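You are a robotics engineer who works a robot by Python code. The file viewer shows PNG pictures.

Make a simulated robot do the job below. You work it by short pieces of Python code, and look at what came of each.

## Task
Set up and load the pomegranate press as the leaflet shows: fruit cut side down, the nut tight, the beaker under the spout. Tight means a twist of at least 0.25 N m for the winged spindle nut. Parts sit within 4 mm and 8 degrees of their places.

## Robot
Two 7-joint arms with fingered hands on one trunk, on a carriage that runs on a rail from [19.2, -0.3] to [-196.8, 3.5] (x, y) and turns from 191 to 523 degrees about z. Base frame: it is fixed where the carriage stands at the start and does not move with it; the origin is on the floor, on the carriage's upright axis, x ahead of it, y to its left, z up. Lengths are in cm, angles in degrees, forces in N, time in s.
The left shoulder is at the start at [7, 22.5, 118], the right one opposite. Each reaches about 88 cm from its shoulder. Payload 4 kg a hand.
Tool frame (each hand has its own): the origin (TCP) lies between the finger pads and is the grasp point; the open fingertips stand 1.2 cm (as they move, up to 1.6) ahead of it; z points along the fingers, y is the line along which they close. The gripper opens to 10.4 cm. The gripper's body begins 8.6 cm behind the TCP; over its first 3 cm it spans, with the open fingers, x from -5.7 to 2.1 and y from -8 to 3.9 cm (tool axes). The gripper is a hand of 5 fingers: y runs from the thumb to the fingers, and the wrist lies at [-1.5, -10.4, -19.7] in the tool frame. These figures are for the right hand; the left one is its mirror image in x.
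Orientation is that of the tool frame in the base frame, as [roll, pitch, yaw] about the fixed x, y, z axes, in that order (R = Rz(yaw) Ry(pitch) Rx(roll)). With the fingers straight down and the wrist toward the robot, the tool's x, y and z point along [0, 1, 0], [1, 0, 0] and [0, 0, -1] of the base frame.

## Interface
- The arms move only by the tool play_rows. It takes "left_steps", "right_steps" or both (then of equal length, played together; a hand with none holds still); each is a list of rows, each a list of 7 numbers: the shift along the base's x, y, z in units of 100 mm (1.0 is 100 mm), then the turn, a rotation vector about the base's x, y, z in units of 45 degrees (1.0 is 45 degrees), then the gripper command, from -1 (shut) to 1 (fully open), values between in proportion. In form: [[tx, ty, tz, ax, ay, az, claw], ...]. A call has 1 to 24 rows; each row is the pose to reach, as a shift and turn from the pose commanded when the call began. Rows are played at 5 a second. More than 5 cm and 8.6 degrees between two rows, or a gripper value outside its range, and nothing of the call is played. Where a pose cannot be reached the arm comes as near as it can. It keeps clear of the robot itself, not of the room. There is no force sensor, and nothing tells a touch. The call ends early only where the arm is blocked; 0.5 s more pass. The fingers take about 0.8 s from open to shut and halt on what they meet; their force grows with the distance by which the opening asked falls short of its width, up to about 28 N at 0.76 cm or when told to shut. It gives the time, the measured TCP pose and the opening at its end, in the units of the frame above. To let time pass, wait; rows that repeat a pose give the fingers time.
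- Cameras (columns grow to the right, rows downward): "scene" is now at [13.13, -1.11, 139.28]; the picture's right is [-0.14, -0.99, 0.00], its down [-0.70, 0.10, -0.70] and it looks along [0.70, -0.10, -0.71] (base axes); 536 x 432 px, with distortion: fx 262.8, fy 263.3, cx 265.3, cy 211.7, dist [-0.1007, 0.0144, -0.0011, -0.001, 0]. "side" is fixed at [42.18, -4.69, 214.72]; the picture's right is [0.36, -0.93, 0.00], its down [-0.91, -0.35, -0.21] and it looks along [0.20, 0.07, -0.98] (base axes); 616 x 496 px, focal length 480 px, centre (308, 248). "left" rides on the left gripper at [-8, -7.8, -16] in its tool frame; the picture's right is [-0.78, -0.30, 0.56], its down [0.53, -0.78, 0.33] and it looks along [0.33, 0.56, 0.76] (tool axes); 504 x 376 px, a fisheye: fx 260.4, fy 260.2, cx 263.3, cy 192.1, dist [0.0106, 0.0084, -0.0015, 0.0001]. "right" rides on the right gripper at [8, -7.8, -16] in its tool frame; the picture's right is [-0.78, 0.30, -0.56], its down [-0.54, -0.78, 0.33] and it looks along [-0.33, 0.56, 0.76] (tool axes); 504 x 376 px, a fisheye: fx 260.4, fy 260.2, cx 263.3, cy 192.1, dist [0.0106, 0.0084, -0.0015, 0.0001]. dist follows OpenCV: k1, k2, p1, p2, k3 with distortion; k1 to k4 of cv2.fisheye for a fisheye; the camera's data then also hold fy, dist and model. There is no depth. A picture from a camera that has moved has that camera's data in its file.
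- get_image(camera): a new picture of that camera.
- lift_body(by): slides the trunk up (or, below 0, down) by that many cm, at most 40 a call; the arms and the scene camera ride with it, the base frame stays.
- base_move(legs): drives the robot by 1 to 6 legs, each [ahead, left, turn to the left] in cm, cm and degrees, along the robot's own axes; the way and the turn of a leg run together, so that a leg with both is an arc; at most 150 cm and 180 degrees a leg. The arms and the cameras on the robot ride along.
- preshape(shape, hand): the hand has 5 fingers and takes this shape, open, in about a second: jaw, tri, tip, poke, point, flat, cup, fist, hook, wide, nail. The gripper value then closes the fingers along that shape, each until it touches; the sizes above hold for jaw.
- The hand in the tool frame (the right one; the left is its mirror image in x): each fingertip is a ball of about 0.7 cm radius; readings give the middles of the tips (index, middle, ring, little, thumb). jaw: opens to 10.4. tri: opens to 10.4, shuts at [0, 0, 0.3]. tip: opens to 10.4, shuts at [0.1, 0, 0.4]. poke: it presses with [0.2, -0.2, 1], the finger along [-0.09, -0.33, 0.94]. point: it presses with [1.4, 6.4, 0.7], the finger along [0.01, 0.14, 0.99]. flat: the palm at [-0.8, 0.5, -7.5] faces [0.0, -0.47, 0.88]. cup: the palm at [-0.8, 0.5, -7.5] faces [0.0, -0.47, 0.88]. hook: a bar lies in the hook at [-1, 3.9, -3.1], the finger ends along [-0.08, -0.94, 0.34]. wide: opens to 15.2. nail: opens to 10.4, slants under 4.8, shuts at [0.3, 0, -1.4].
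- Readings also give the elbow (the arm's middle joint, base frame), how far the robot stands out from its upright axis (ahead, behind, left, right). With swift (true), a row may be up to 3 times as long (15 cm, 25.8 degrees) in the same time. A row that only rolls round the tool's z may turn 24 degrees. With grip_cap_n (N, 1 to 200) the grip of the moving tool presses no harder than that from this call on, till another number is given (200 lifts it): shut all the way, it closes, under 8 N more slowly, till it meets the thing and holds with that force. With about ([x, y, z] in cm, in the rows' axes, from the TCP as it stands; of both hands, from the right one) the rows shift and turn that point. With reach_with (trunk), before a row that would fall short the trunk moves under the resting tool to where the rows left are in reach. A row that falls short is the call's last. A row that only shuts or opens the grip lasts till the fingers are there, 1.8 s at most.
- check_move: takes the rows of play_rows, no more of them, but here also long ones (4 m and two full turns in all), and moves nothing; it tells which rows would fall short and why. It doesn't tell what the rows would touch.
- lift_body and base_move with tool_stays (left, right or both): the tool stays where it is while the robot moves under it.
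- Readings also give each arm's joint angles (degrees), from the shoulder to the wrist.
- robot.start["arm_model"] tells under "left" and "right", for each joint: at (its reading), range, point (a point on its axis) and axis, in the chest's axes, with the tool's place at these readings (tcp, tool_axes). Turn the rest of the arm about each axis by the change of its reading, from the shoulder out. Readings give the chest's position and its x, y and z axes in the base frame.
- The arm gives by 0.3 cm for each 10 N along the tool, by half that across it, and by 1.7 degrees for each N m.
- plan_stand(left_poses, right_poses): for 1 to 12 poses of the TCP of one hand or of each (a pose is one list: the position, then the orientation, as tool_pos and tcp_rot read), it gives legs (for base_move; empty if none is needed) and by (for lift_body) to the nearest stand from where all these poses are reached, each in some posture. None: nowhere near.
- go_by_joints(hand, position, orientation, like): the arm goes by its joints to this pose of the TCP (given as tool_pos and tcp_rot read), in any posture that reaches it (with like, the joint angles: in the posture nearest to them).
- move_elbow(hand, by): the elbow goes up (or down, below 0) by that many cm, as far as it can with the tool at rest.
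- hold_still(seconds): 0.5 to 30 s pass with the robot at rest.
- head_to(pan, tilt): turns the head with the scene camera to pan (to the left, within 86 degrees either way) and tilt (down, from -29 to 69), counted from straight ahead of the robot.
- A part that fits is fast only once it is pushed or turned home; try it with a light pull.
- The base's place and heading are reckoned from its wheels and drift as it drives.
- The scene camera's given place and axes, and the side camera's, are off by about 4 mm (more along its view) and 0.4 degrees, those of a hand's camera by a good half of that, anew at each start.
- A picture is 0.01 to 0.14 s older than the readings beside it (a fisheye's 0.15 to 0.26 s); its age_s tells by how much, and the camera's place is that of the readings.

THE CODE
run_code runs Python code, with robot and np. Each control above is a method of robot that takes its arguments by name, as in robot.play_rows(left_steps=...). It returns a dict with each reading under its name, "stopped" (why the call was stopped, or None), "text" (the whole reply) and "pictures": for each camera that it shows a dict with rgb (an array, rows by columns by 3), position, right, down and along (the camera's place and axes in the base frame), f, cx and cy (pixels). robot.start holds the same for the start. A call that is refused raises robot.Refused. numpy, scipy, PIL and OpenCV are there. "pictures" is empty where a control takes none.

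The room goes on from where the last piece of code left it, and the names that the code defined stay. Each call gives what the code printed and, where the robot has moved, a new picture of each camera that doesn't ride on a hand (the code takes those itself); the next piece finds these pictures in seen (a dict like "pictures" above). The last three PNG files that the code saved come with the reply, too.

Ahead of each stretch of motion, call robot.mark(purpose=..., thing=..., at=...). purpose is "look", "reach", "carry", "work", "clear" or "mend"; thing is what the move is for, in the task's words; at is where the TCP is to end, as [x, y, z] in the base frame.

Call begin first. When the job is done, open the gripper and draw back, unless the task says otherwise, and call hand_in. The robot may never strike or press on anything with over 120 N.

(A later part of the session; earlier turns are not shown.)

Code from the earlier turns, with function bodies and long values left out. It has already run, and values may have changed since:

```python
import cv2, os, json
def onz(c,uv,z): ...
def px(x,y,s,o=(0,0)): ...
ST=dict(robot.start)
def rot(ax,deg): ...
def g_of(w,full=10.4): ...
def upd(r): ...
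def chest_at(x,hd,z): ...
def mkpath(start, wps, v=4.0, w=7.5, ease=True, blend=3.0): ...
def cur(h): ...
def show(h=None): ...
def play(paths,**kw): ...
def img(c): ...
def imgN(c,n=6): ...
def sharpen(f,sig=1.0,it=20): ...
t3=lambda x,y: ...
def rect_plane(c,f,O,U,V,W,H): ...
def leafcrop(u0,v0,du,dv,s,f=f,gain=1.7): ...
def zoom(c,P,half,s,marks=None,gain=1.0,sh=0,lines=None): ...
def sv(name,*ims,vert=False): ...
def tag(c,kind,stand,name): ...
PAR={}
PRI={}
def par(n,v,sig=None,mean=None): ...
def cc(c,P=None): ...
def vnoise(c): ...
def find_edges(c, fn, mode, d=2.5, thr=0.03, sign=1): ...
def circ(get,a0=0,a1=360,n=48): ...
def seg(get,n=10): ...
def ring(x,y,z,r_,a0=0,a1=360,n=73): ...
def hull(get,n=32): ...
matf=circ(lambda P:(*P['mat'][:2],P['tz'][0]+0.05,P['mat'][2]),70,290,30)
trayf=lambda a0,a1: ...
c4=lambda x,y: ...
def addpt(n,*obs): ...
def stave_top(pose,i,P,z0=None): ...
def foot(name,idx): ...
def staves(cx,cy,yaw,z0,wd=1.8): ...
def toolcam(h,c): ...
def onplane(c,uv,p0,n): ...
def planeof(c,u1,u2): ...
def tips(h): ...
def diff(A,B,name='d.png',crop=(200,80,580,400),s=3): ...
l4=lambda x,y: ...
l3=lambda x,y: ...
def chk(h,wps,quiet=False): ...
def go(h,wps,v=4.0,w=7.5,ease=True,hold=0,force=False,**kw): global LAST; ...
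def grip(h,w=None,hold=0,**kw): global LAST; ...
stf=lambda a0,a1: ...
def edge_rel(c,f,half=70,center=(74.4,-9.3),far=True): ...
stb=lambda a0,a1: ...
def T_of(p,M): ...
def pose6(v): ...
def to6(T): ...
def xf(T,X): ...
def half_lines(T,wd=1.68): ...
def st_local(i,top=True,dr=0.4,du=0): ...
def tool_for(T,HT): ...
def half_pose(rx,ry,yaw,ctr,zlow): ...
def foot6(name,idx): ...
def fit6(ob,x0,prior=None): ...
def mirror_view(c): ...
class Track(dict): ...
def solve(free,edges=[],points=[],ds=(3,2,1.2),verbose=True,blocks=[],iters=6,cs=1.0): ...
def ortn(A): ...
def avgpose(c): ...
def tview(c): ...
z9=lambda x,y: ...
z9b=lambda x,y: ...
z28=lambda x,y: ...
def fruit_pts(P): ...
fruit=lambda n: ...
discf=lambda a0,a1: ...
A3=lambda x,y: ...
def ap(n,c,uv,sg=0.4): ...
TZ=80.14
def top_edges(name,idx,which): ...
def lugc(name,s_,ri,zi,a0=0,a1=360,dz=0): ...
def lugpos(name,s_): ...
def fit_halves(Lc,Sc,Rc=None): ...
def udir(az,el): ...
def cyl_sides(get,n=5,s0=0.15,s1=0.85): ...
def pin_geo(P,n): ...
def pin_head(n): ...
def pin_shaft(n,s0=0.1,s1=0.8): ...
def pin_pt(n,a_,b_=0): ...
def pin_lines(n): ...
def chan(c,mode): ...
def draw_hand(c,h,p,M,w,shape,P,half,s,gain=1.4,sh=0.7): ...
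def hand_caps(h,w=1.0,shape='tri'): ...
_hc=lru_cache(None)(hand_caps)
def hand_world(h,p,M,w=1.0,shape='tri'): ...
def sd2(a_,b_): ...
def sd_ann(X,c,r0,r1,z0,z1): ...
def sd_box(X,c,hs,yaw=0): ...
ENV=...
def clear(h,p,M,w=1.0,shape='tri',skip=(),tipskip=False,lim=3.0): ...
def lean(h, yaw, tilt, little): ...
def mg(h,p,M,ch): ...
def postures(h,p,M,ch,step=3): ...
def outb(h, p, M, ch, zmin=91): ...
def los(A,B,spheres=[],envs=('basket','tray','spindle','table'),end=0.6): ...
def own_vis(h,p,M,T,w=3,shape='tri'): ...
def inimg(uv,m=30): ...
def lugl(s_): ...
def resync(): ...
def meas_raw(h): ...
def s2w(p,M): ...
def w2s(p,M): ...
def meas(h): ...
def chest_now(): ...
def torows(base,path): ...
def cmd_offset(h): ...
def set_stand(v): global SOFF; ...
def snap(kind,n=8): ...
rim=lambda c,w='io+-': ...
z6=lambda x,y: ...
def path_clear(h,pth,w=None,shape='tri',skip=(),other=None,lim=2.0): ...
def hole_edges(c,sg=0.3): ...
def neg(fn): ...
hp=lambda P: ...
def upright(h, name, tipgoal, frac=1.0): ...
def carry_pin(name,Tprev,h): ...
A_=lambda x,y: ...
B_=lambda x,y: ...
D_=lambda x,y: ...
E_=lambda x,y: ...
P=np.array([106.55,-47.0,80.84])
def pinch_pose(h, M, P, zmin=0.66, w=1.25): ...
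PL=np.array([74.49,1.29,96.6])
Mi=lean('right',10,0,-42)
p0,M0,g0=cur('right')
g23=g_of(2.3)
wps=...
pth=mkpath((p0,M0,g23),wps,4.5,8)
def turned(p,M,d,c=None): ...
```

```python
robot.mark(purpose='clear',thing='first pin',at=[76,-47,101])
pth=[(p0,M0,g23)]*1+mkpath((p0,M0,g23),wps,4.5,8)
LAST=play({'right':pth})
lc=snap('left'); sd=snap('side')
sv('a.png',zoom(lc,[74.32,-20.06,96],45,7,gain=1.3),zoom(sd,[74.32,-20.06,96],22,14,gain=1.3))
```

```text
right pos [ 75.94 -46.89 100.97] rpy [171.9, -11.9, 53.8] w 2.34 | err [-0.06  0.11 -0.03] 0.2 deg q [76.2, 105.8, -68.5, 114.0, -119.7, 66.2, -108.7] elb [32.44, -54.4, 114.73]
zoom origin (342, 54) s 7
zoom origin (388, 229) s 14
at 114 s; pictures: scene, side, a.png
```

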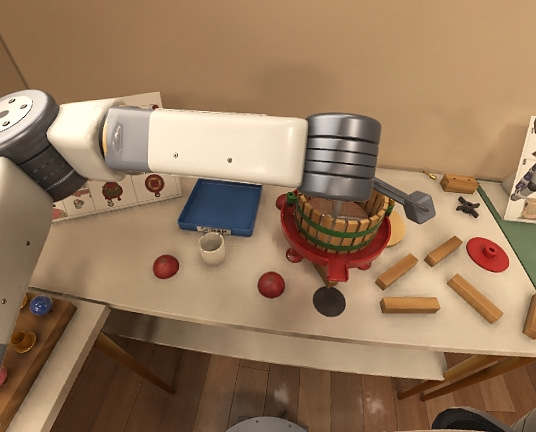

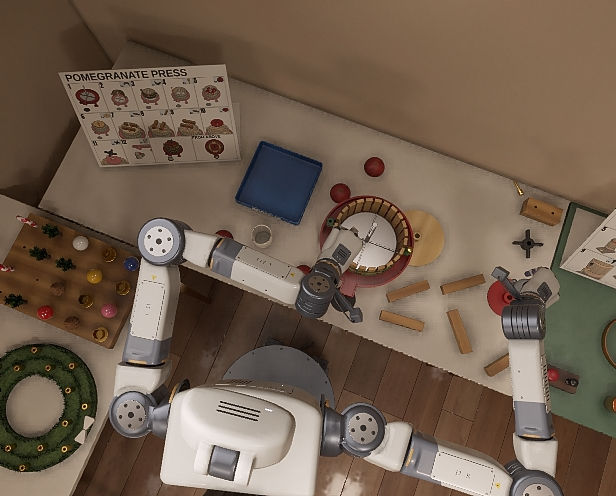

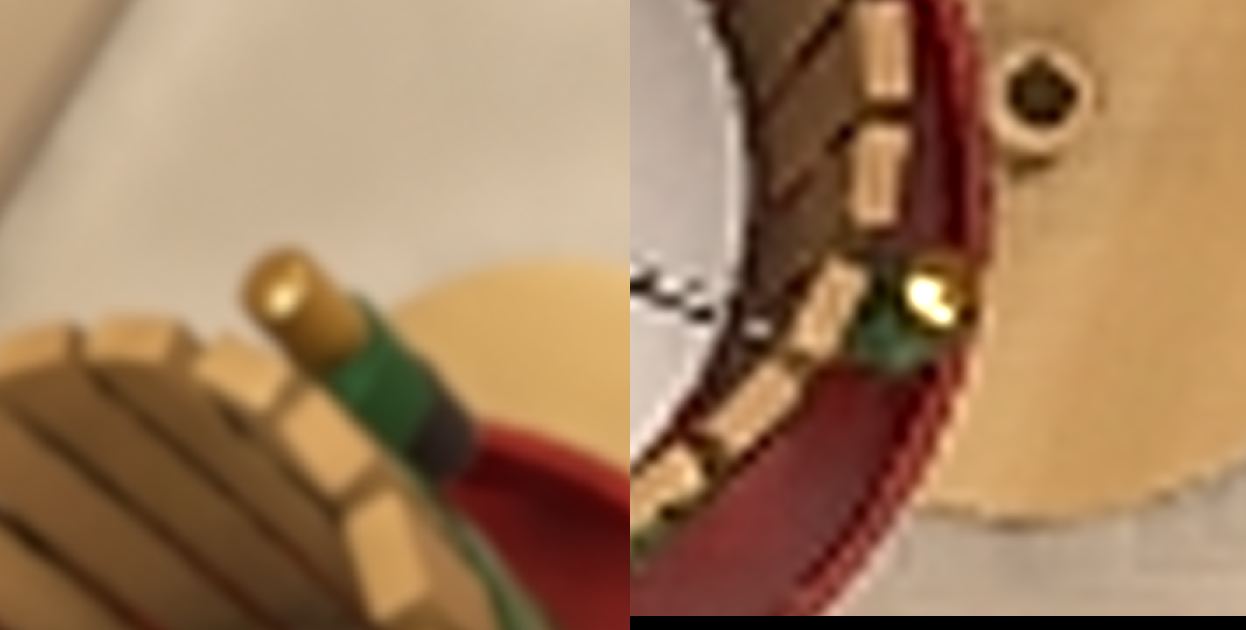

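```python
V_r2=snap('right'); V_s2=snap('scene'); V_d2=sd
robot.mark(purpose='reach',thing='second pin',at=[88.6,-24.5,101])
r_=upd(robot.base_move(legs=[[0,0,20]])); print(r_['stopped'], ST['robot x, y, heading'], ST['chest position'])
STAND=3; par('stand3',np.array(PAR['stand2']),[.3,.3,.5]); resync(); show()
sv('a.png',cv2.resize(V_r2['rgb'],None,fx=2,fy=2,interpolation=cv2.INTER_CUBIC))
```

```text
None [18.32, -0.18, 35.7] [18.48, -0.29, 112.38]
left cmd offset [0.1  0.11 0.04]
right cmd offset [0.   0.   0.02]
left pos [ 65.99  13.74 103.8 ] rpy [164.6, -16.4, 93.2] w 0.9 | err [-0.1  -0.11 -0.04] 0.0 deg q [101.5, 0.0, -85.9, 107.2, 48.0, -88.3, 67.9] elb [39.62, 39.97, 119.09]
right pos [ 88.77 -23.32 100.92] rpy [171.9, -11.9, 74.5] w 2.34 | err [-0.   -0.   -0.02] 0.0 deg q [76.1, 105.8, -68.5, 113.9, -119.6, 66.2, -108.8] elb [50.49, -45.69, 114.83]
at 116 s; pictures: scene, side, a.png
```

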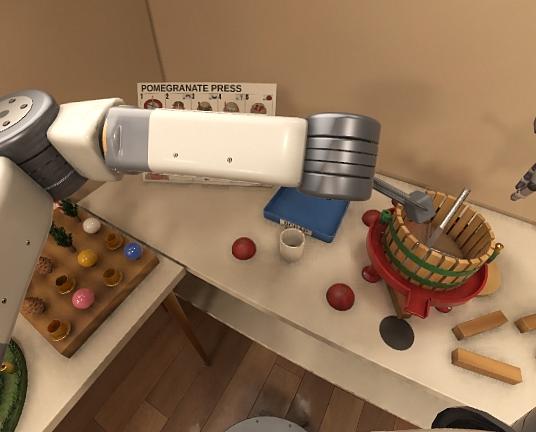

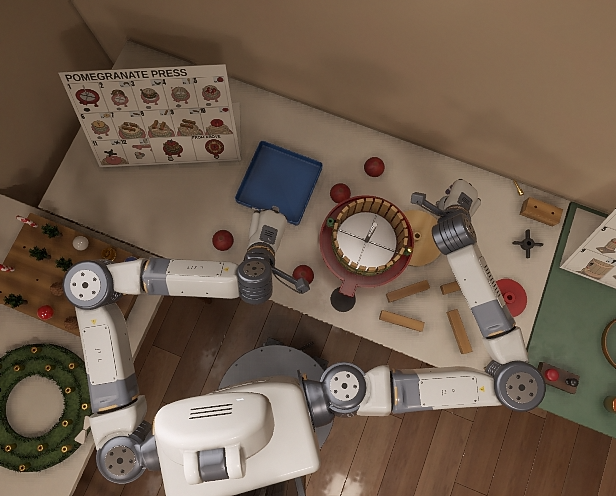

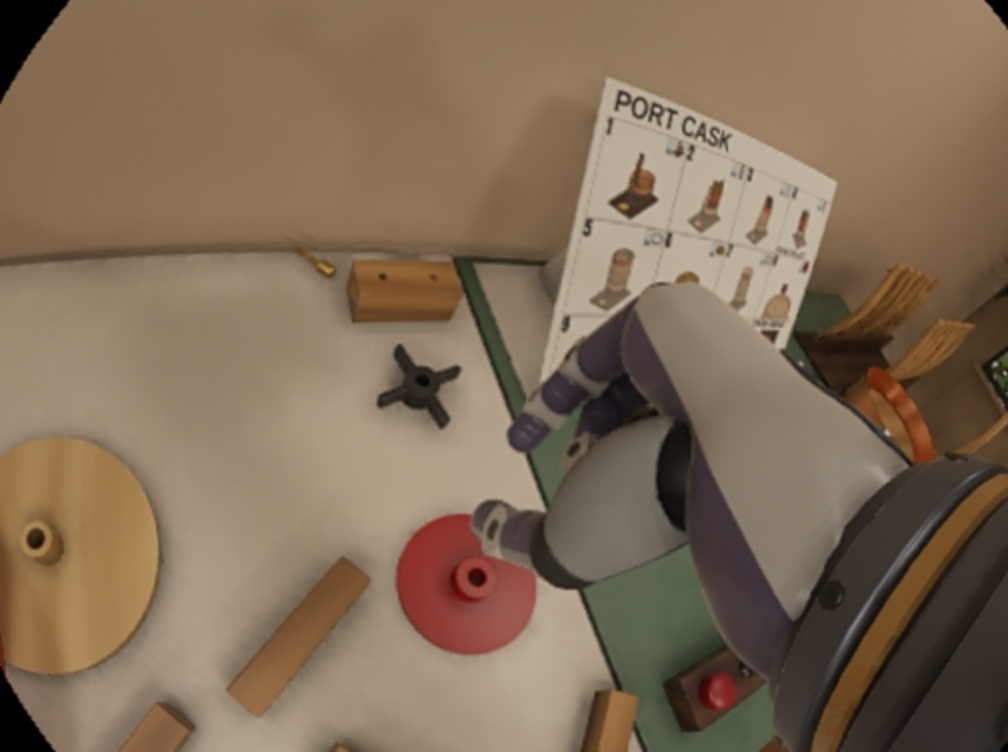

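```python
print({k:v.round(2).tolist() for k,v in PAR.items() if not k.startswith(('v_','m_'))})
r3=snap('right'); l3=snap('left'); s3=snap('scene'); d3=snap('side')
sv('a.png',cv2.resize(r3['rgb'],None,fx=2,fy=2,interpolation=cv2.INTER_CUBIC),cv2.resize(l3['rgb'],None,fx=2,fy=2,interpolation=cv2.INTER_CUBIC))
```

```text
{'cam_left': [-0.19, -0.01, -0.26, 0.03, 0.02, -0.19], 'cam_right': [-0.01, 0.21, -0.11, -0.08, -0.33, -0.35], 'cam_scene': [0.2, -0.19, 0.66, 0.32, -0.1, 0.11], 'cam_side': [0.23, 0.74, -0.27, -0.19, -0.03, -0.06], 'stand0': [-0.03, -0.18, 0.02], 'stand1': [0.0, 0.0, 0.0], 'tz': [80.14], 'mat': [58.72, -9.07, 3.54], 'plate': [75.38, -52.0, 5.4, 0.33], 'tray': [74.45, -9.31, 12.59, 90.24], 'fr': [2.87, 2.78, 0.24], 'fA': [98.98, -4.49], 'fB': [87.67, 2.21], 'fC': [60.99, 3.76], 'fD': [62.4, 29.0], 'p_spf': [74.39, -9.42, 90.18], 'p_ribL': [74.54, 0.31, 89.76], 'p_ribR': [74.44, -19.09, 89.45], 'p_hub': [75.13, -51.8, 82.48], 'p_bR': [97.04, 3.88, 85.49], 'p_gL': [103.99, -16.64, 86.89], 'p_gR': [103.15, -37.98, 86.92], 'p_h1': [102.26, -51.29, 84.06], 'p_dh': [82.69, -22.33, 83.34], 'hb': [98.92, 8.8, 5.79], 'hd': [8.52, 0.81, 9.44, 14.73], 'hg': [103.6, -27.15, 178.0], 'steel': [74.52, -9.32, 8.3, 89.17], 'steelb': [88.58], 'h6': [72.98, -10.94, 90.85, -2.82, 1.4, 166.14], 'b6': [75.06, -9.0, 88.46, -0.09, 0.02, -4.87], 'disc': [82.61, -22.45, 8.09, 1.34], 'wd': [1.76], 'fz': [88.62], 'B3': [74.32, -9.4, -1.11], 'G3': [74.4, -9.39, 179.5], 'lg': [10.67, 0.93, 6.96, 0.31], 'pd': [0.64, 1.55, 0.25, 3.49], 'pin1': [90.6, -35.02, 80.8, 184.7, -4.06], 'pin2': [106.55, -47.0, 80.85, 40.1, -5.67], 'stand2': [-0.09, -0.09, 0.08], 'pinH': [90.6, -35.02, 83.8, 184.7, -4.06], 'pv': [74.29, -20.0, 100.3, -0.26, -1.69], 'hole': [74.32, -20.07, 95.6], 'pvS': [74.32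, -20.07, 96.37, 0.0, 0.0], 'stand3': [-0.09, -0.09, 0.08]}
at 116 s; pictures: none, as the robot has not moved
```

```python
sv('a.png',cv2.resize(r3['rgb'],None,fx=2,fy=2,interpolation=cv2.INTER_CUBIC),cv2.resize(l3['rgb'],None,fx=2,fy=2,interpolation=cv2.INTER_CUBIC))
print([k for k in PAR if k.startswith('v_')][-6:], PRI['v_'+r3['name']])
E=[(s3,fruit('fC'),'red'),(s3,fruit('fD'),'red'),(s3,matf,'dark'),(l3,fruit('fA'),'red'),(l3,fruit('fB'),'red'),(r3,fruit('fA'),'red'),(r3,discf(-90,40),'wood')]
solve(['stand3']+['v_'+v['name'] for v in (s3,l3,r3)],E)
```

```text
['v_Le87', 'v_Ri89', 'v_Sc90', 'v_Ri91', 'v_Le92', 'v_Sc93'] (array([0., 0., 0., 0., 0., 0.]), array([0.05, 0.05, 0.05, 0.06, 0.06, 0.06]))
stand3 [-0.   -0.06  0.2 ] +- [0.05 0.09 0.07]
edges Sc93:24/0.17 Sc93:24/0.17 Sc93:30/0.08 Le92:12/0.31 Le92:11/0.30 Ri91:24/0.17 Ri91:16/0.16
at 116 s; pictures: none, as the robot has not moved
```

```python
set_stand(PAR['stand3'])
def pinch_pose(h,M,P,zmin=0.66,w=1.0):
    s=-1 if h=='left' else 1
    ti=np.array([0.15*s,0.66+w/2,0.35]); tt=np.array([0.15*s,-0.66-w/2,0.21]); mid=(ti+tt)/2
    p=P-M@mid; zl=min((p+M@ti)[2],(p+M@tt)[2]); p[2]+=max(0,TZ+zmin-zl); return p
Mg=lean('right',-53,11,2); pg=pinch_pose('right',Mg,P); print(pg,outb('right',pg,Mg,chest_now()))
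pre=pg+[-0.7,0.4,3.6]
wps=[(np.array([100.5,-40.5,92.5]),lean('right',-46,11,4),g23),(pre,Mg,g23,2.5)]
print(chk('right',wps+[(pg,Mg,g23)]))
pth=mkpath(cur('right'),wps,4.5,8); print(len(pth),path_clear('right',pth,2.3,'tip',lim=2.5))
robot.mark(purpose='reach',thing='second pin',at=pg.round(1).tolist())
go('right',wps,4.5,8,hold=1)
r4=snap('right'); print(r4['tips'])
sv('a.png',cv2.resize(r4['rgb'],None,fx=2,fy=2,interpolation=cv2.INTER_CUBIC),zoom(cc(r4)|{'f32':r4['f32']},P,47,8,lines=pin_lines('pin2'),gain=1.2))
```

```text
[106.39 -47.05  81.22] (29, [78, 69, -113, 31, -112, 43, -103], [66, -32, 109])
every row is in reach
True
11 {'wall': (1.18, 10), 'holder': (2.06, 10)}
right pos [105.66 -46.5   84.88] rpy [169.2, -2.0, 37.0] w 2.34 | err [-0.03  0.16  0.06] 0.3 deg q [65.6, 75.7, -77.2, 42.3, -131.8, 54.4, -105.5] elb [64.0, -35.41, 108.51]
[[-0.01  1.73  0.34]
 [-0.96 -0.37 -4.66]
 [-2.46 -0.67 -5.69]
 [-3.53 -0.85 -6.18]
 [ 0.07 -1.93  0.26]]
zoom origin (183, 195) s 8
at 118 s; pictures: scene, side, a.png
```

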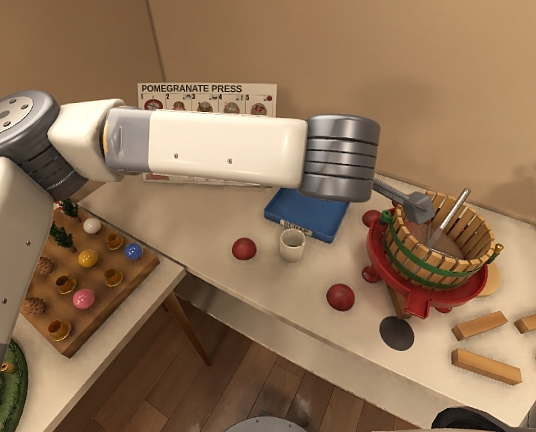

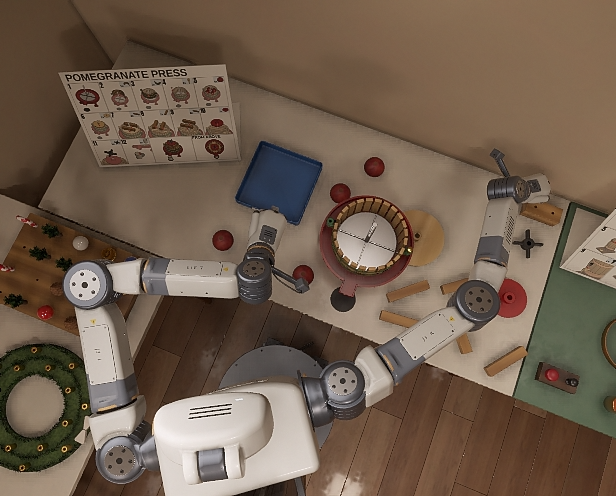

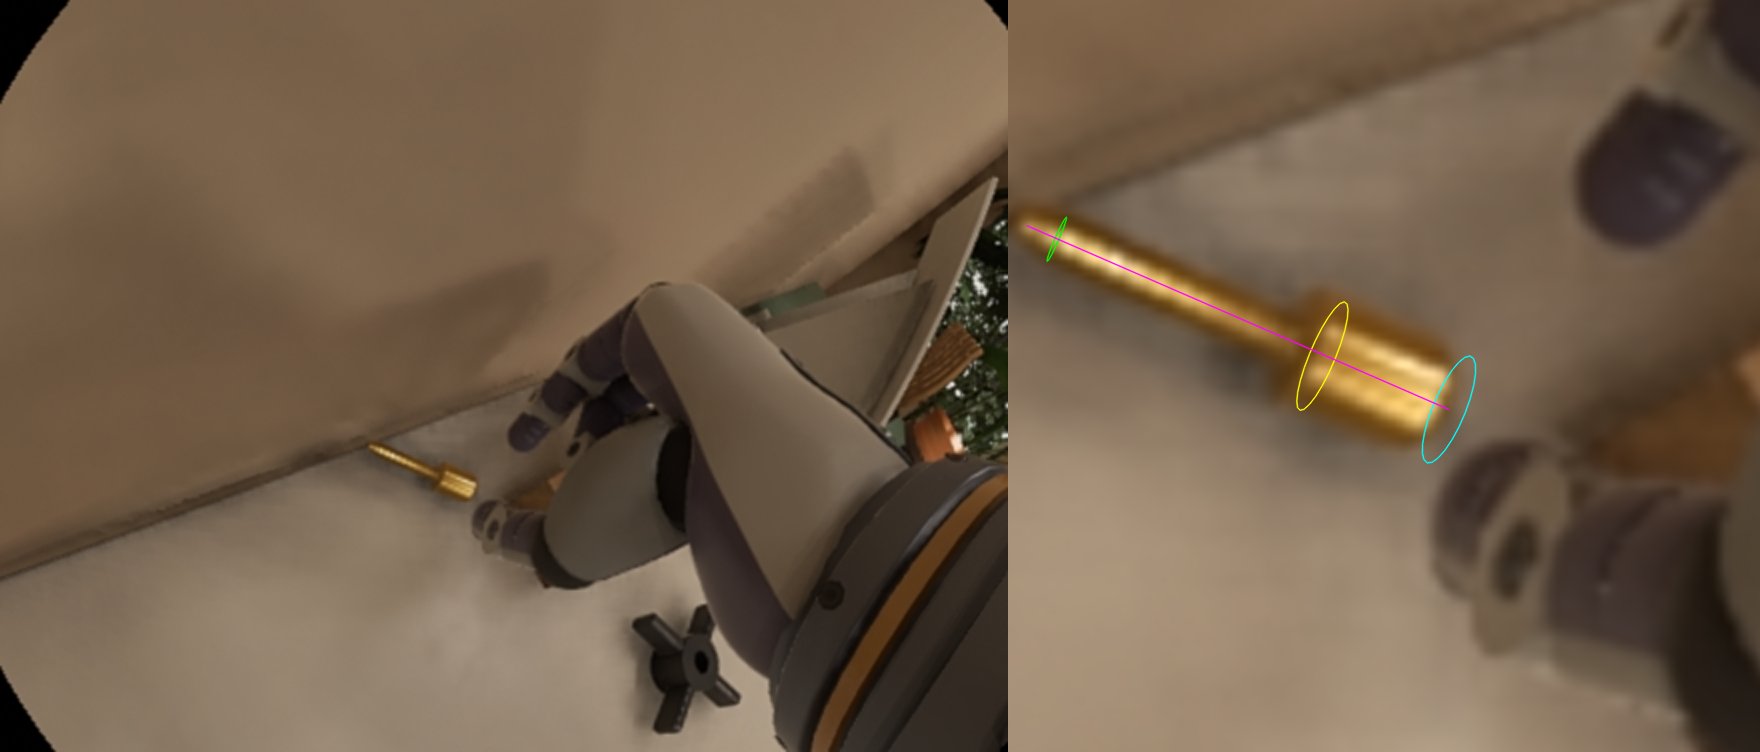

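```python
o=(183,195)
q_=lambda x,y:px(x-1008,y,8,o)
par('pin2',PAR['pin2'],[.5,.5,.03,4,1.0],mean=[106.6,-46.9,80.84,40,-5.7])
solve(['pin2'],[(r4,pin_shaft('pin2'),'rgb'),(r4,pin_head('pin2'),'rgb')],[(r4,pin_pt('pin2',1,1),q_(1018,221),1.0),(r4,pin_pt('pin2',1,0),q_(1300,345),0.8),(r4,pin_pt('pin2',-1,0),q_(1428,398),0.8)],ds=(2,1.2))
P=PAR['pin2'][:3].copy(); P[2]=80.82
sv('a.png',zoom(cc(r4),P+[1,1,0],47,10,lines=pin_lines('pin2'),gain=1.2))
for uv in [(10/2,572/2),(200/2,505/2),(372/2,445/2),(520/2,387/2)]: print('wall foot',onz(cc(r4),uv,TZ).round(2))
print(ENV['wall'](np.array([[100,-47,82.],[100,-47,90],[100,-47,100],[100,-30,100]])))
for Mx in [Mg,lean('right',-54,13,3)]:
    pg=pinch_pose('right',Mx,P); X,rr=hand_world('right',pg,Mx,2.3,'tip'); dw=ENV['wall'](X)-rr; S_=_hc('right',2.3,'tip')
    print(pg,[(S_[i,:3].round(1).tolist(),round(dw[i],2)) for i in np.argsort(dw)[:3]], 'cam',dw[-3:].round(2)); dh=ENV['holder'](X)-rr; print([(S_[i,:3].round(1).tolist(),round(dh[i],2)) for i in np.argsort(dh)[:3]])
```

```text
pin2 [106.74 -46.84  80.84  41.82  -5.82] +- [0.04 0.04 0.03 0.79 0.99]
edges Ri95:11/0.65 Ri95:10/0.11
points Ri95:2.2 Ri95:0.4 Ri95:0.1
zoom origin (166, 189) s 10
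wall foot [110.33 -29.3   80.14]
wall foot [110.12 -36.75  80.14]
wall foot [109.85 -44.54  80.14]
wall foot [109.83 -54.54  80.14]
[ 9.94  9.94  9.94 10.08]
[106.58 -46.89  81.22] [([0.7, 3.6, -3.0], np.float64(0.29)), ([0.7, 3.6, -3.0], np.float64(0.29)), ([0.7, 3.4, -3.6], np.float64(0.39))] cam [2.3  2.32 2.33]
[([-2.6, 1.2, -3.8], np.float64(0.34)), ([-2.6, 1.2, -3.8], np.float64(0.34)), ([-2.6, 0.6, -4.0], np.float64(0.44))]
[106.57 -46.88  81.26] [([0.7, 3.6, -3.0], np.float64(0.46)), ([0.7, 3.6, -3.0], np.float64(0.46)), ([0.7, 3.4, -3.6], np.float64(0.57))] cam [2.64 2.66 2.68]
[([-2.6, 1.2, -3.8], np.float64(0.34)), ([-2.6, 1.2, -3.8], np.float64(0.34)), ([-2.6, 0.6, -4.0], np.float64(0.46))]
at 118 s; pictures: a.png
```

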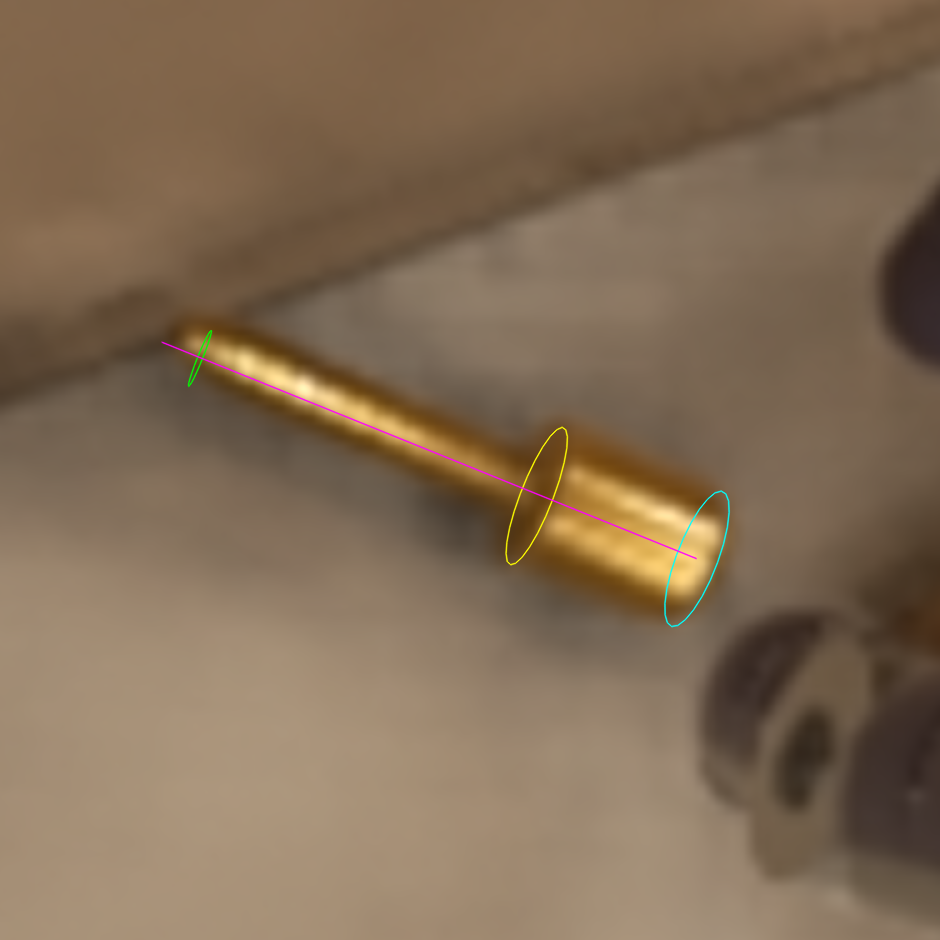

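```python
Mg=lean('right',-53,12,2); pg=pinch_pose('right',Mg,P-0.05*np.array([.76,.65,0]))+[0,0,0.04]; g19=g_of(1.9)
go('right',[(pg+[-0.05,0.08,1.3],Mg,g19,1.6),(pg,Mg,g19,0.7)],hold=1)
r5=snap('right'); print(r5['tips'],tips('right'))
sv('a.png',zoom(cc(r5),P,55,9,lines=pin_lines('pin2'),gain=1.3))
```

```text
right pos [106.63 -46.71  81.46] rpy [168.2, -1.9, 37.1] w 2.03 | err [0.09 0.21 0.18] 0.2 deg q [62.8, 69.4, -77.6, 31.5, -130.9, 48.3, -106.4] elb [65.76, -32.67, 106.7]
[[-0.11  1.55  0.37]
 [-0.96 -0.37 -4.66]
 [-2.46 -0.67 -5.69]
 [-3.53 -0.85 -6.18]
 [ 0.06 -1.43  0.22]] [[107.51 -48.04  81.41]
 [104.95 -46.33  85.91]
 [103.43 -46.86  86.81]
 [102.4  -47.29  87.22]
 [105.87 -45.58  80.95]]
zoom origin (197, 184) s 9
at 120 s; pictures: scene, side, a.png
```

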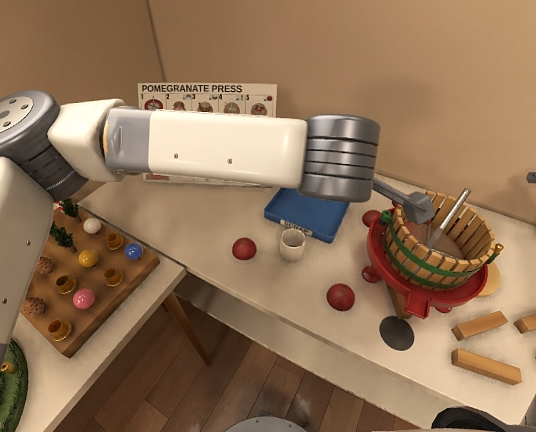

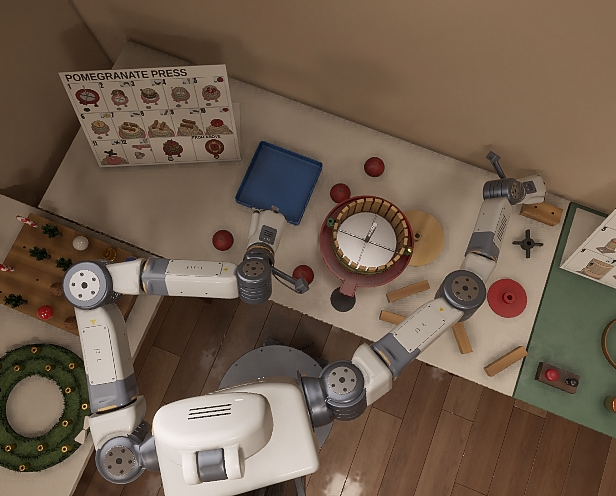

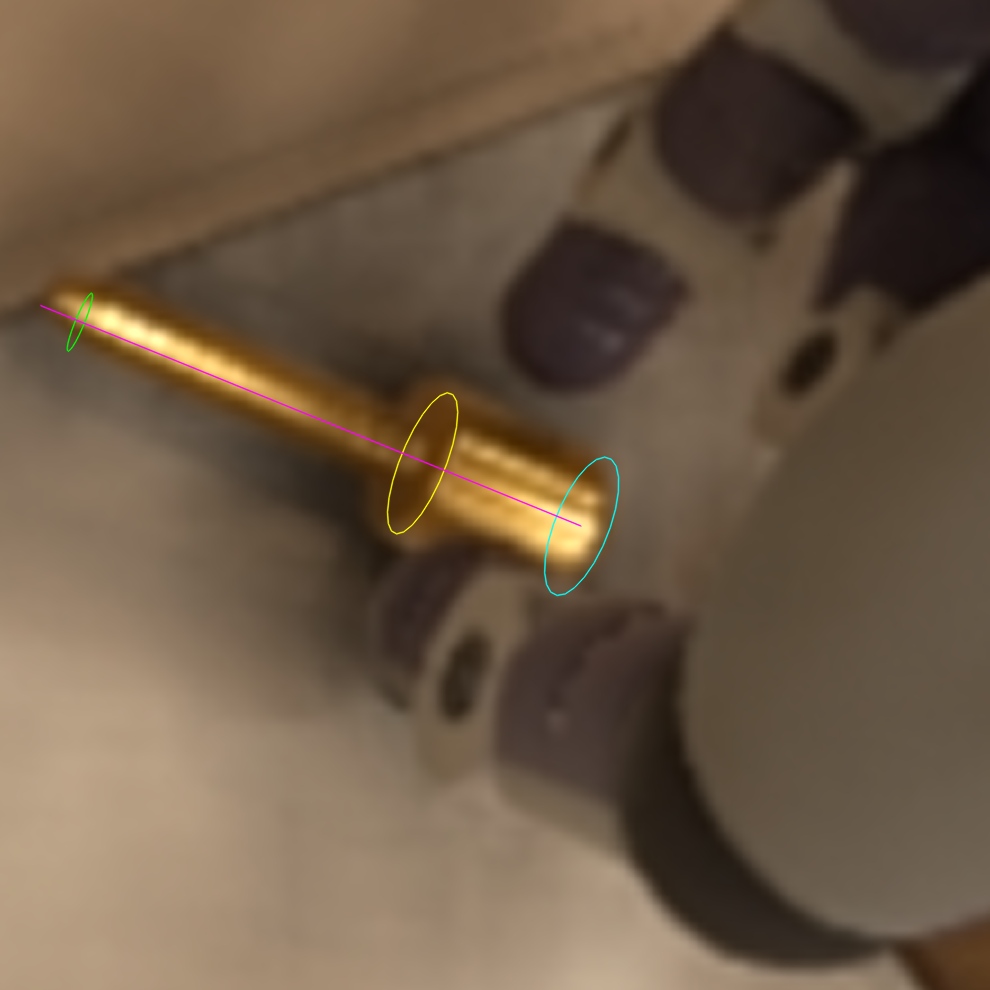

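```python
grip('right',None,hold=1,grip_cap_n=5)
r6=snap('right'); print(tips('right')[[0,4]])
sv('a.png',zoom(cc(r6),P,55,9,lines=pin_lines('pin2'),gain=1.3))
```

```text
right pos [106.66 -46.67  81.47] rpy [168.2, -1.9, 37.2] w 0.83 | err [0.12 0.25 0.19] 0.2 deg q [62.8, 69.4, -77.6, 31.6, -130.9, 48.3, -106.3] elb [65.76, -32.67, 106.7]
tips [[0.14, 1.1, 0.43], [-0.88, -0.33, -5.14], [-2.39, -0.61, -6.01], [-3.57, -0.74, -6.61], [-0.01, -1.07, 0.25]]
[[107.48 -47.5   81.28]
 [106.06 -45.87  81.01]]
zoom origin (198, 183) s 9
at 121 s; pictures: scene, side, a.png
```

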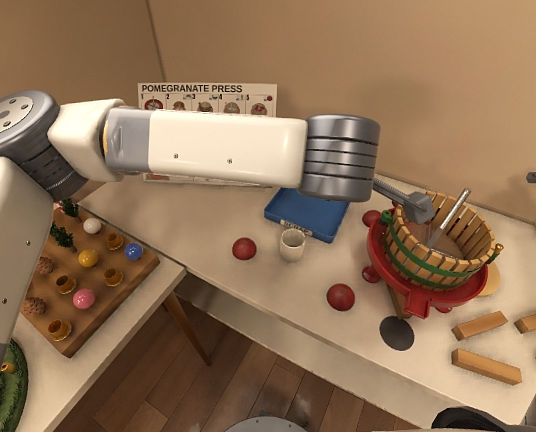

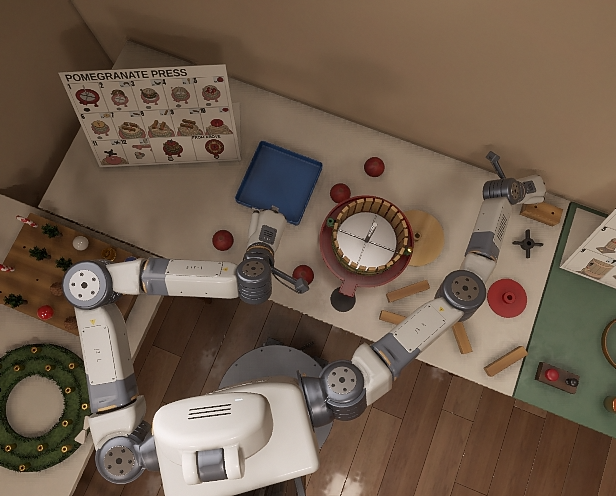

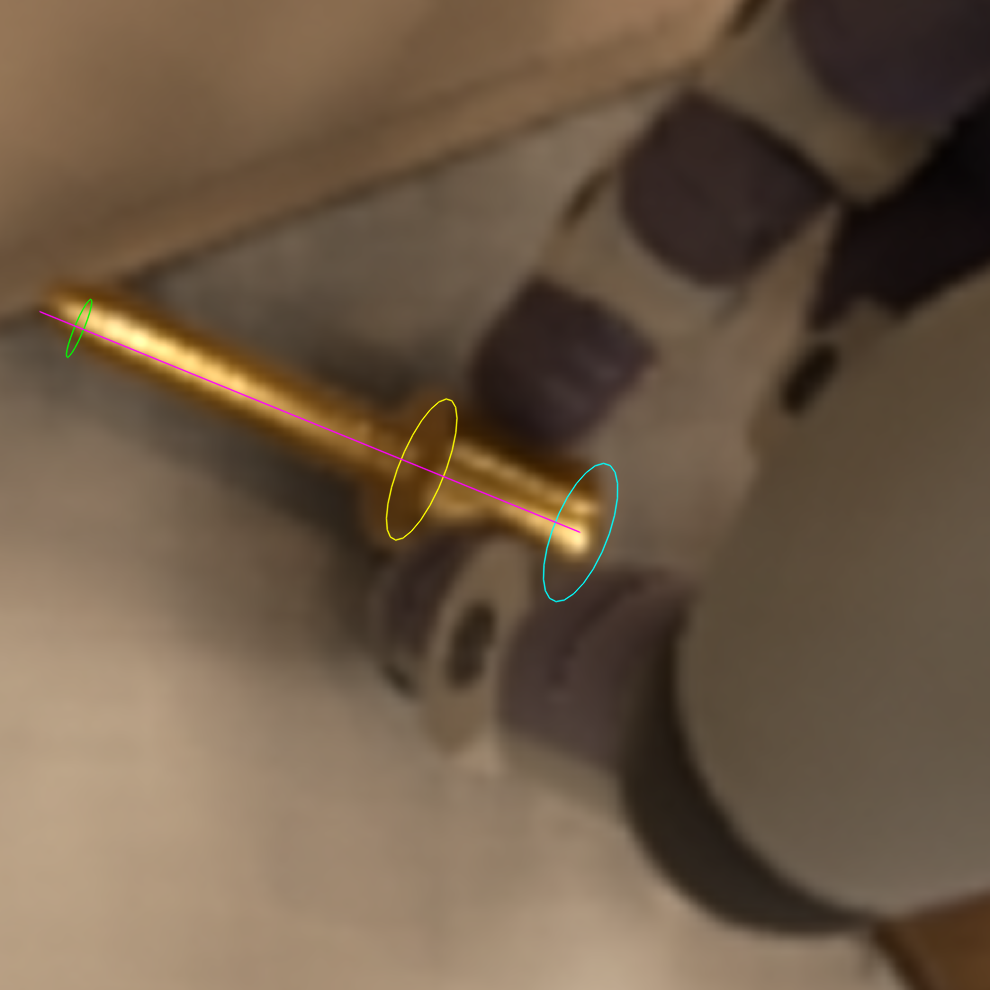

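```python
pm,Mm=meas('right'); Pn=np.array([106.79,-46.82,80.82]); hl=Mm.T@(Pn-pm); print('head in tool',hl)
Q=np.array([102.6,-38.8,80.82]); Md=lean('right',-49,4,2); pd_=Q-Md@hl; print(pd_)
Mq=lean('right',-49,4,40); pq=pinch_pose('right',Mq,Q,zmin=0.7); print(pq,outb('right',pq,Mq,chest_now()),clear('right',pq,Mq,1.9,'tip',tipskip=True,lim=3))
p0,M0,g0=cur('right')
wps=[(p0+[-0.35,0.35,0.9],M0,-1,0.7),(pd_+[0.6,-1.2,0.8],Md,-1,2.0),(pd_+[0,0,-0.03],Md,-1,0.8)]
pth=mkpath(cur('right'),wps); print(len(pth),path_clear('right',pth,0.9,'tip',lim=1.5))
print(chk('right',wps+[(pq,Mq,-1)]))
robot.mark(purpose='carry',thing='second pin',at=pd_.round(1).tolist())
go('right',wps,hold=1)
r7=snap('right'); print(r7['tips'][[0,4]],tips('right')[[0,4]])
PAR['pin2']=np.array([*Q,44.5,-5.7])
sv('a.png',zoom(cc(r7),Q,60,8,lines=pin_lines('pin2'),gain=1.3))
```

```text
head in tool [-0.01  0.07  0.68]
[102.52 -38.72  81.49]
[102.37 -38.99  80.99] (24, [-25, 69, 21, 70, -140, 29, -88], [53, -42, 101]) {'table': 0.75, 'holder': 2.5}
9 {'table': (0.19, 0), 'wall': (0.62, 0), 'holder': (0.68, 0)}
every row is in reach
True
right pos [102.38 -38.7   81.5 ] rpy [176.1, -1.9, 40.9] w 0.02 | err [-0.14  0.02  0.04] 0.1 deg q [61.5, 79.0, -77.0, 58.6, -128.3, 59.3, -99.1] elb [62.74, -36.99, 108.98]
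[[ 0.21  0.3   0.43]
 [ 0.08 -0.76  0.33]] [[102.77 -38.8   81.1 ]
 [101.97 -38.08  81.12]]
zoom origin (193, 176) s 8
at 124 s; pictures: scene, side, a.png
```

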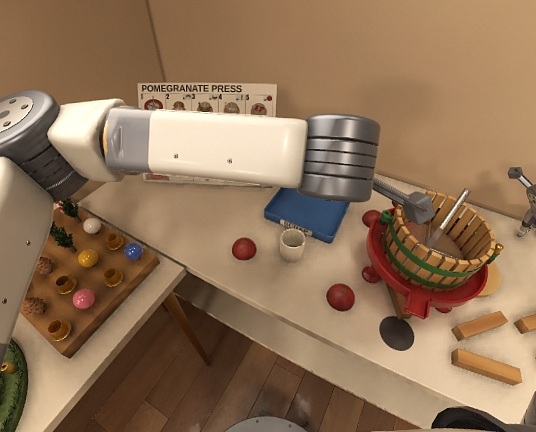

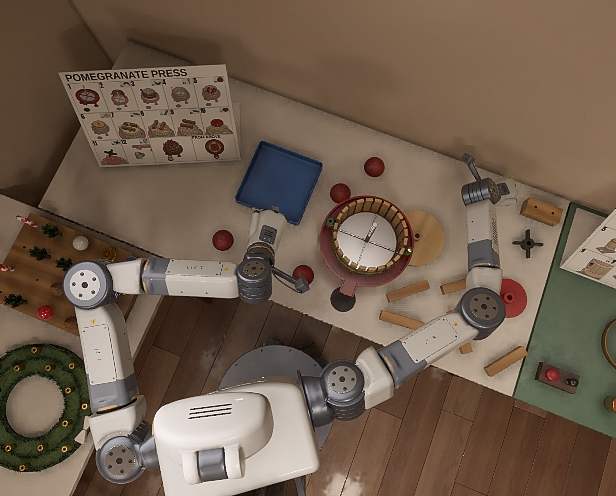

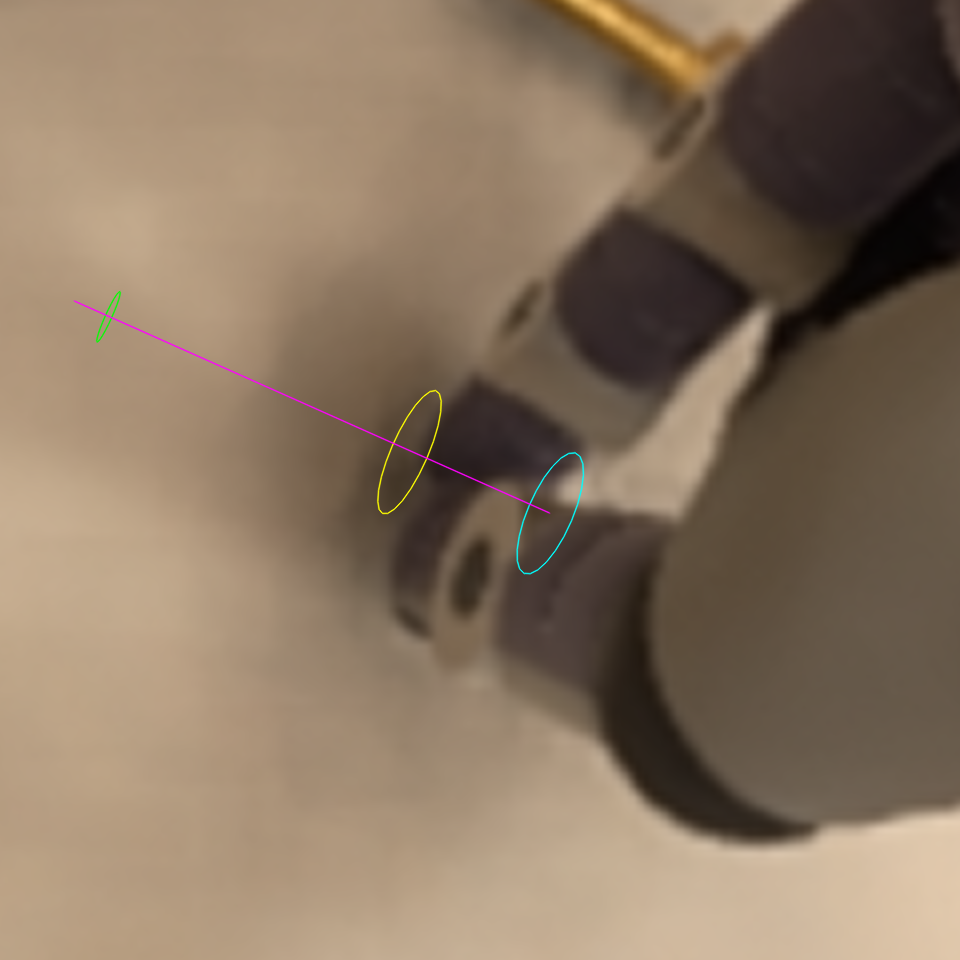

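```python
d7=snap('side')
sv('a.png',cv2.resize(r7['rgb'],None,fx=2,fy=2,interpolation=cv2.INTER_CUBIC))
sv('b.png',zoom(cc(r7),[107.5,-45,80.6],50,9,gain=1.3),zoom(cc(d7),[106,-45,80.6],32,14,gain=1.3))
```

```text
zoom origin (227, 118) s 9
zoom origin (481, 160) s 14
at 124 s; pictures: a.png, b.png
```

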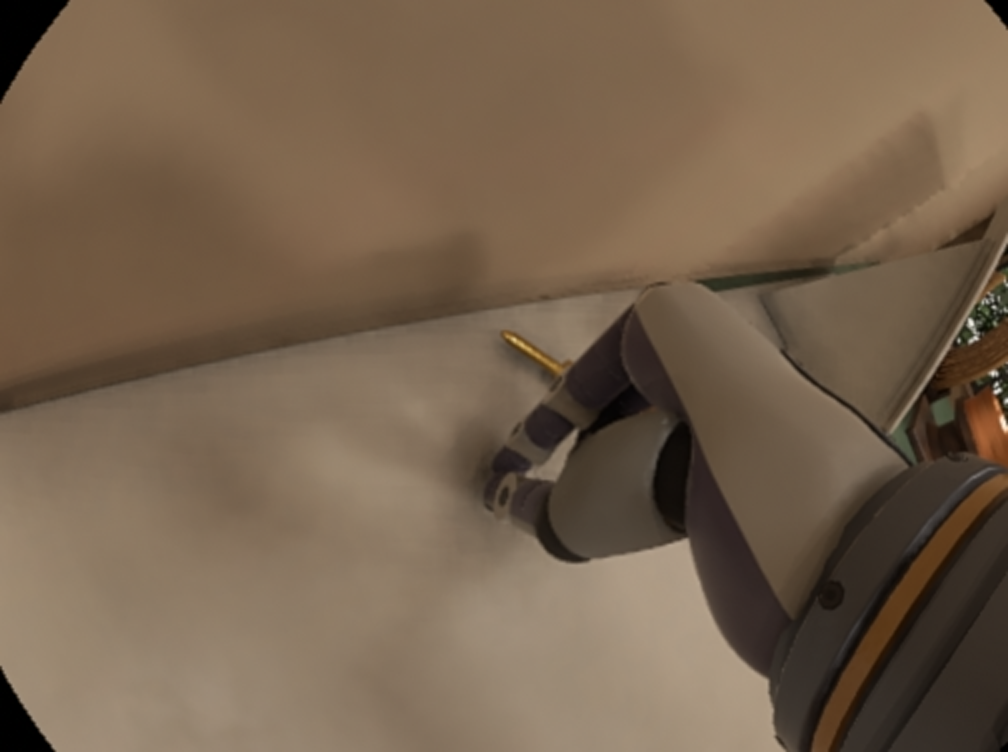

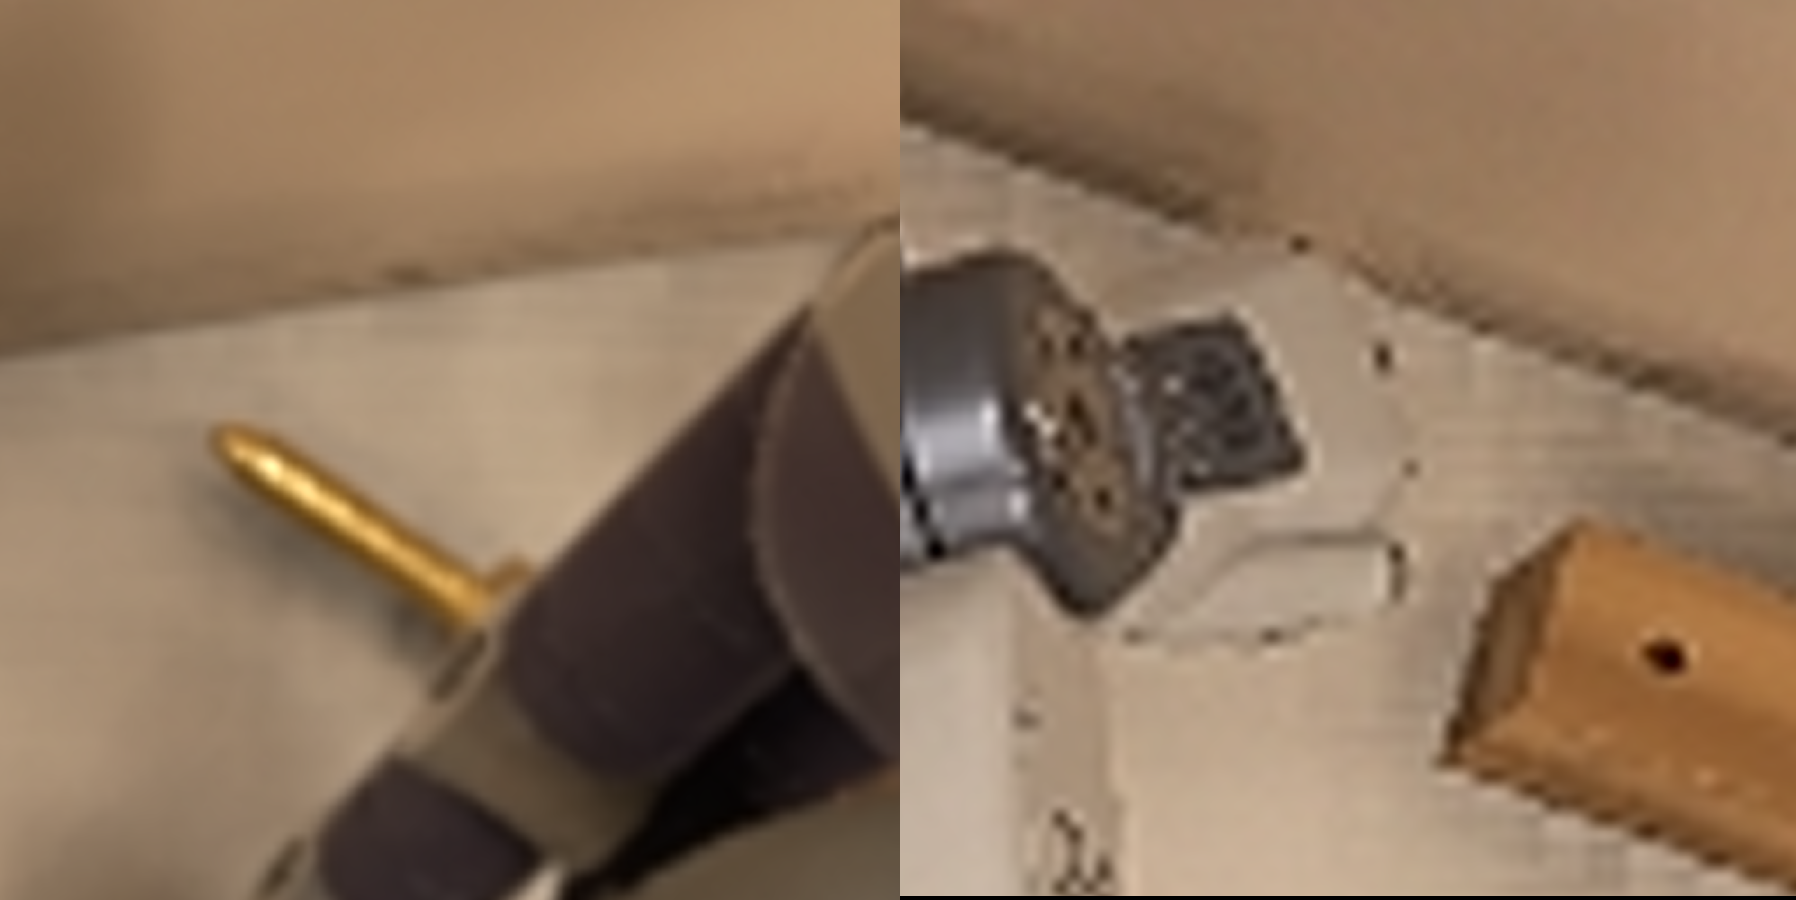

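```python
o=(227,118)
tp_=onz(cc(r7),px(220,432,9,o),80.40); nk=onz(cc(r7),px(490,612,9,o),80.75); print(tp_,nk,np.linalg.norm(tp_-nk),np.degrees(np.arctan2(*(tp_-nk)[1::-1])))
u_=(tp_-nk)/np.linalg.norm(tp_-nk); hc_=tp_-u_*4.2; az=np.degrees(np.arctan2(u_[1],u_[0]))
par('pin2',[hc_[0],hc_[1],80.82,az,-5.7],[.3,.3,.03,3,.5]); print(PAR['pin2'])
sv('a.png',zoom(cc(r7),[107.5,-45,80.6],50,9,gain=1.3,lines=pin_lines('pin2')))
P=PAR['pin2'][:3].copy()
for yaw in [az-90+10,az-90,az-90-10]:
  for tl in [4,10]:
    print(round(yaw),tl,[(ln,clear('right',pinch_pose('right',lean('right',yaw,tl,ln),P,0.6),lean('right',yaw,tl,ln),1.9,'tip',skip=('table',),lim=1.5)) for ln in (0,15,30,40)])
```

```text
[108.41 -42.29  80.4 ] [105.73 -44.24  80.75] 3.3333198127628685 35.86518258288786
[105.03 -44.74  80.82  35.87  -5.7 ]
zoom origin (227, 118) s 9
-44 4 [(0, {'wall': 1.37, 'holder': 0.92}), (15, {'holder': -0.47}), (30, {'holder': -1.61}), (40, {'holder': -1.8})]
-44 10 [(0, {'holder': 1.14}), (15, {'holder': -0.37}), (30, {'holder': -1.46}), (40, {'holder': -1.6, 'nut': 1.29})]
-54 4 [(0, {'holder': 1.14}), (15, {'holder': -0.25}), (30, {'holder': -0.9}), (40, {'holder': -1.45, 'nut': 1.31})]
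-54 10 [(0, {'holder': 1.47}), (15, {'holder': 0.04}), (30, {'holder': -0.76}), (40, {'holder': -1.21, 'nut': 1.26})]
-64 4 [(0, {'wall': -0.2, 'holder': 1.44}), (15, {'holder': 0.41}), (30, {'holder': -0.4}), (40, {'holder': -0.97, 'nut': 1.18})]
-64 10 [(0, {'wall': 0.56}), (15, {'holder': 0.76}), (30, {'holder': -0.03}), (40, {'holder': -0.76, 'nut': 1.3})]
at 124 s; pictures: a.png
```

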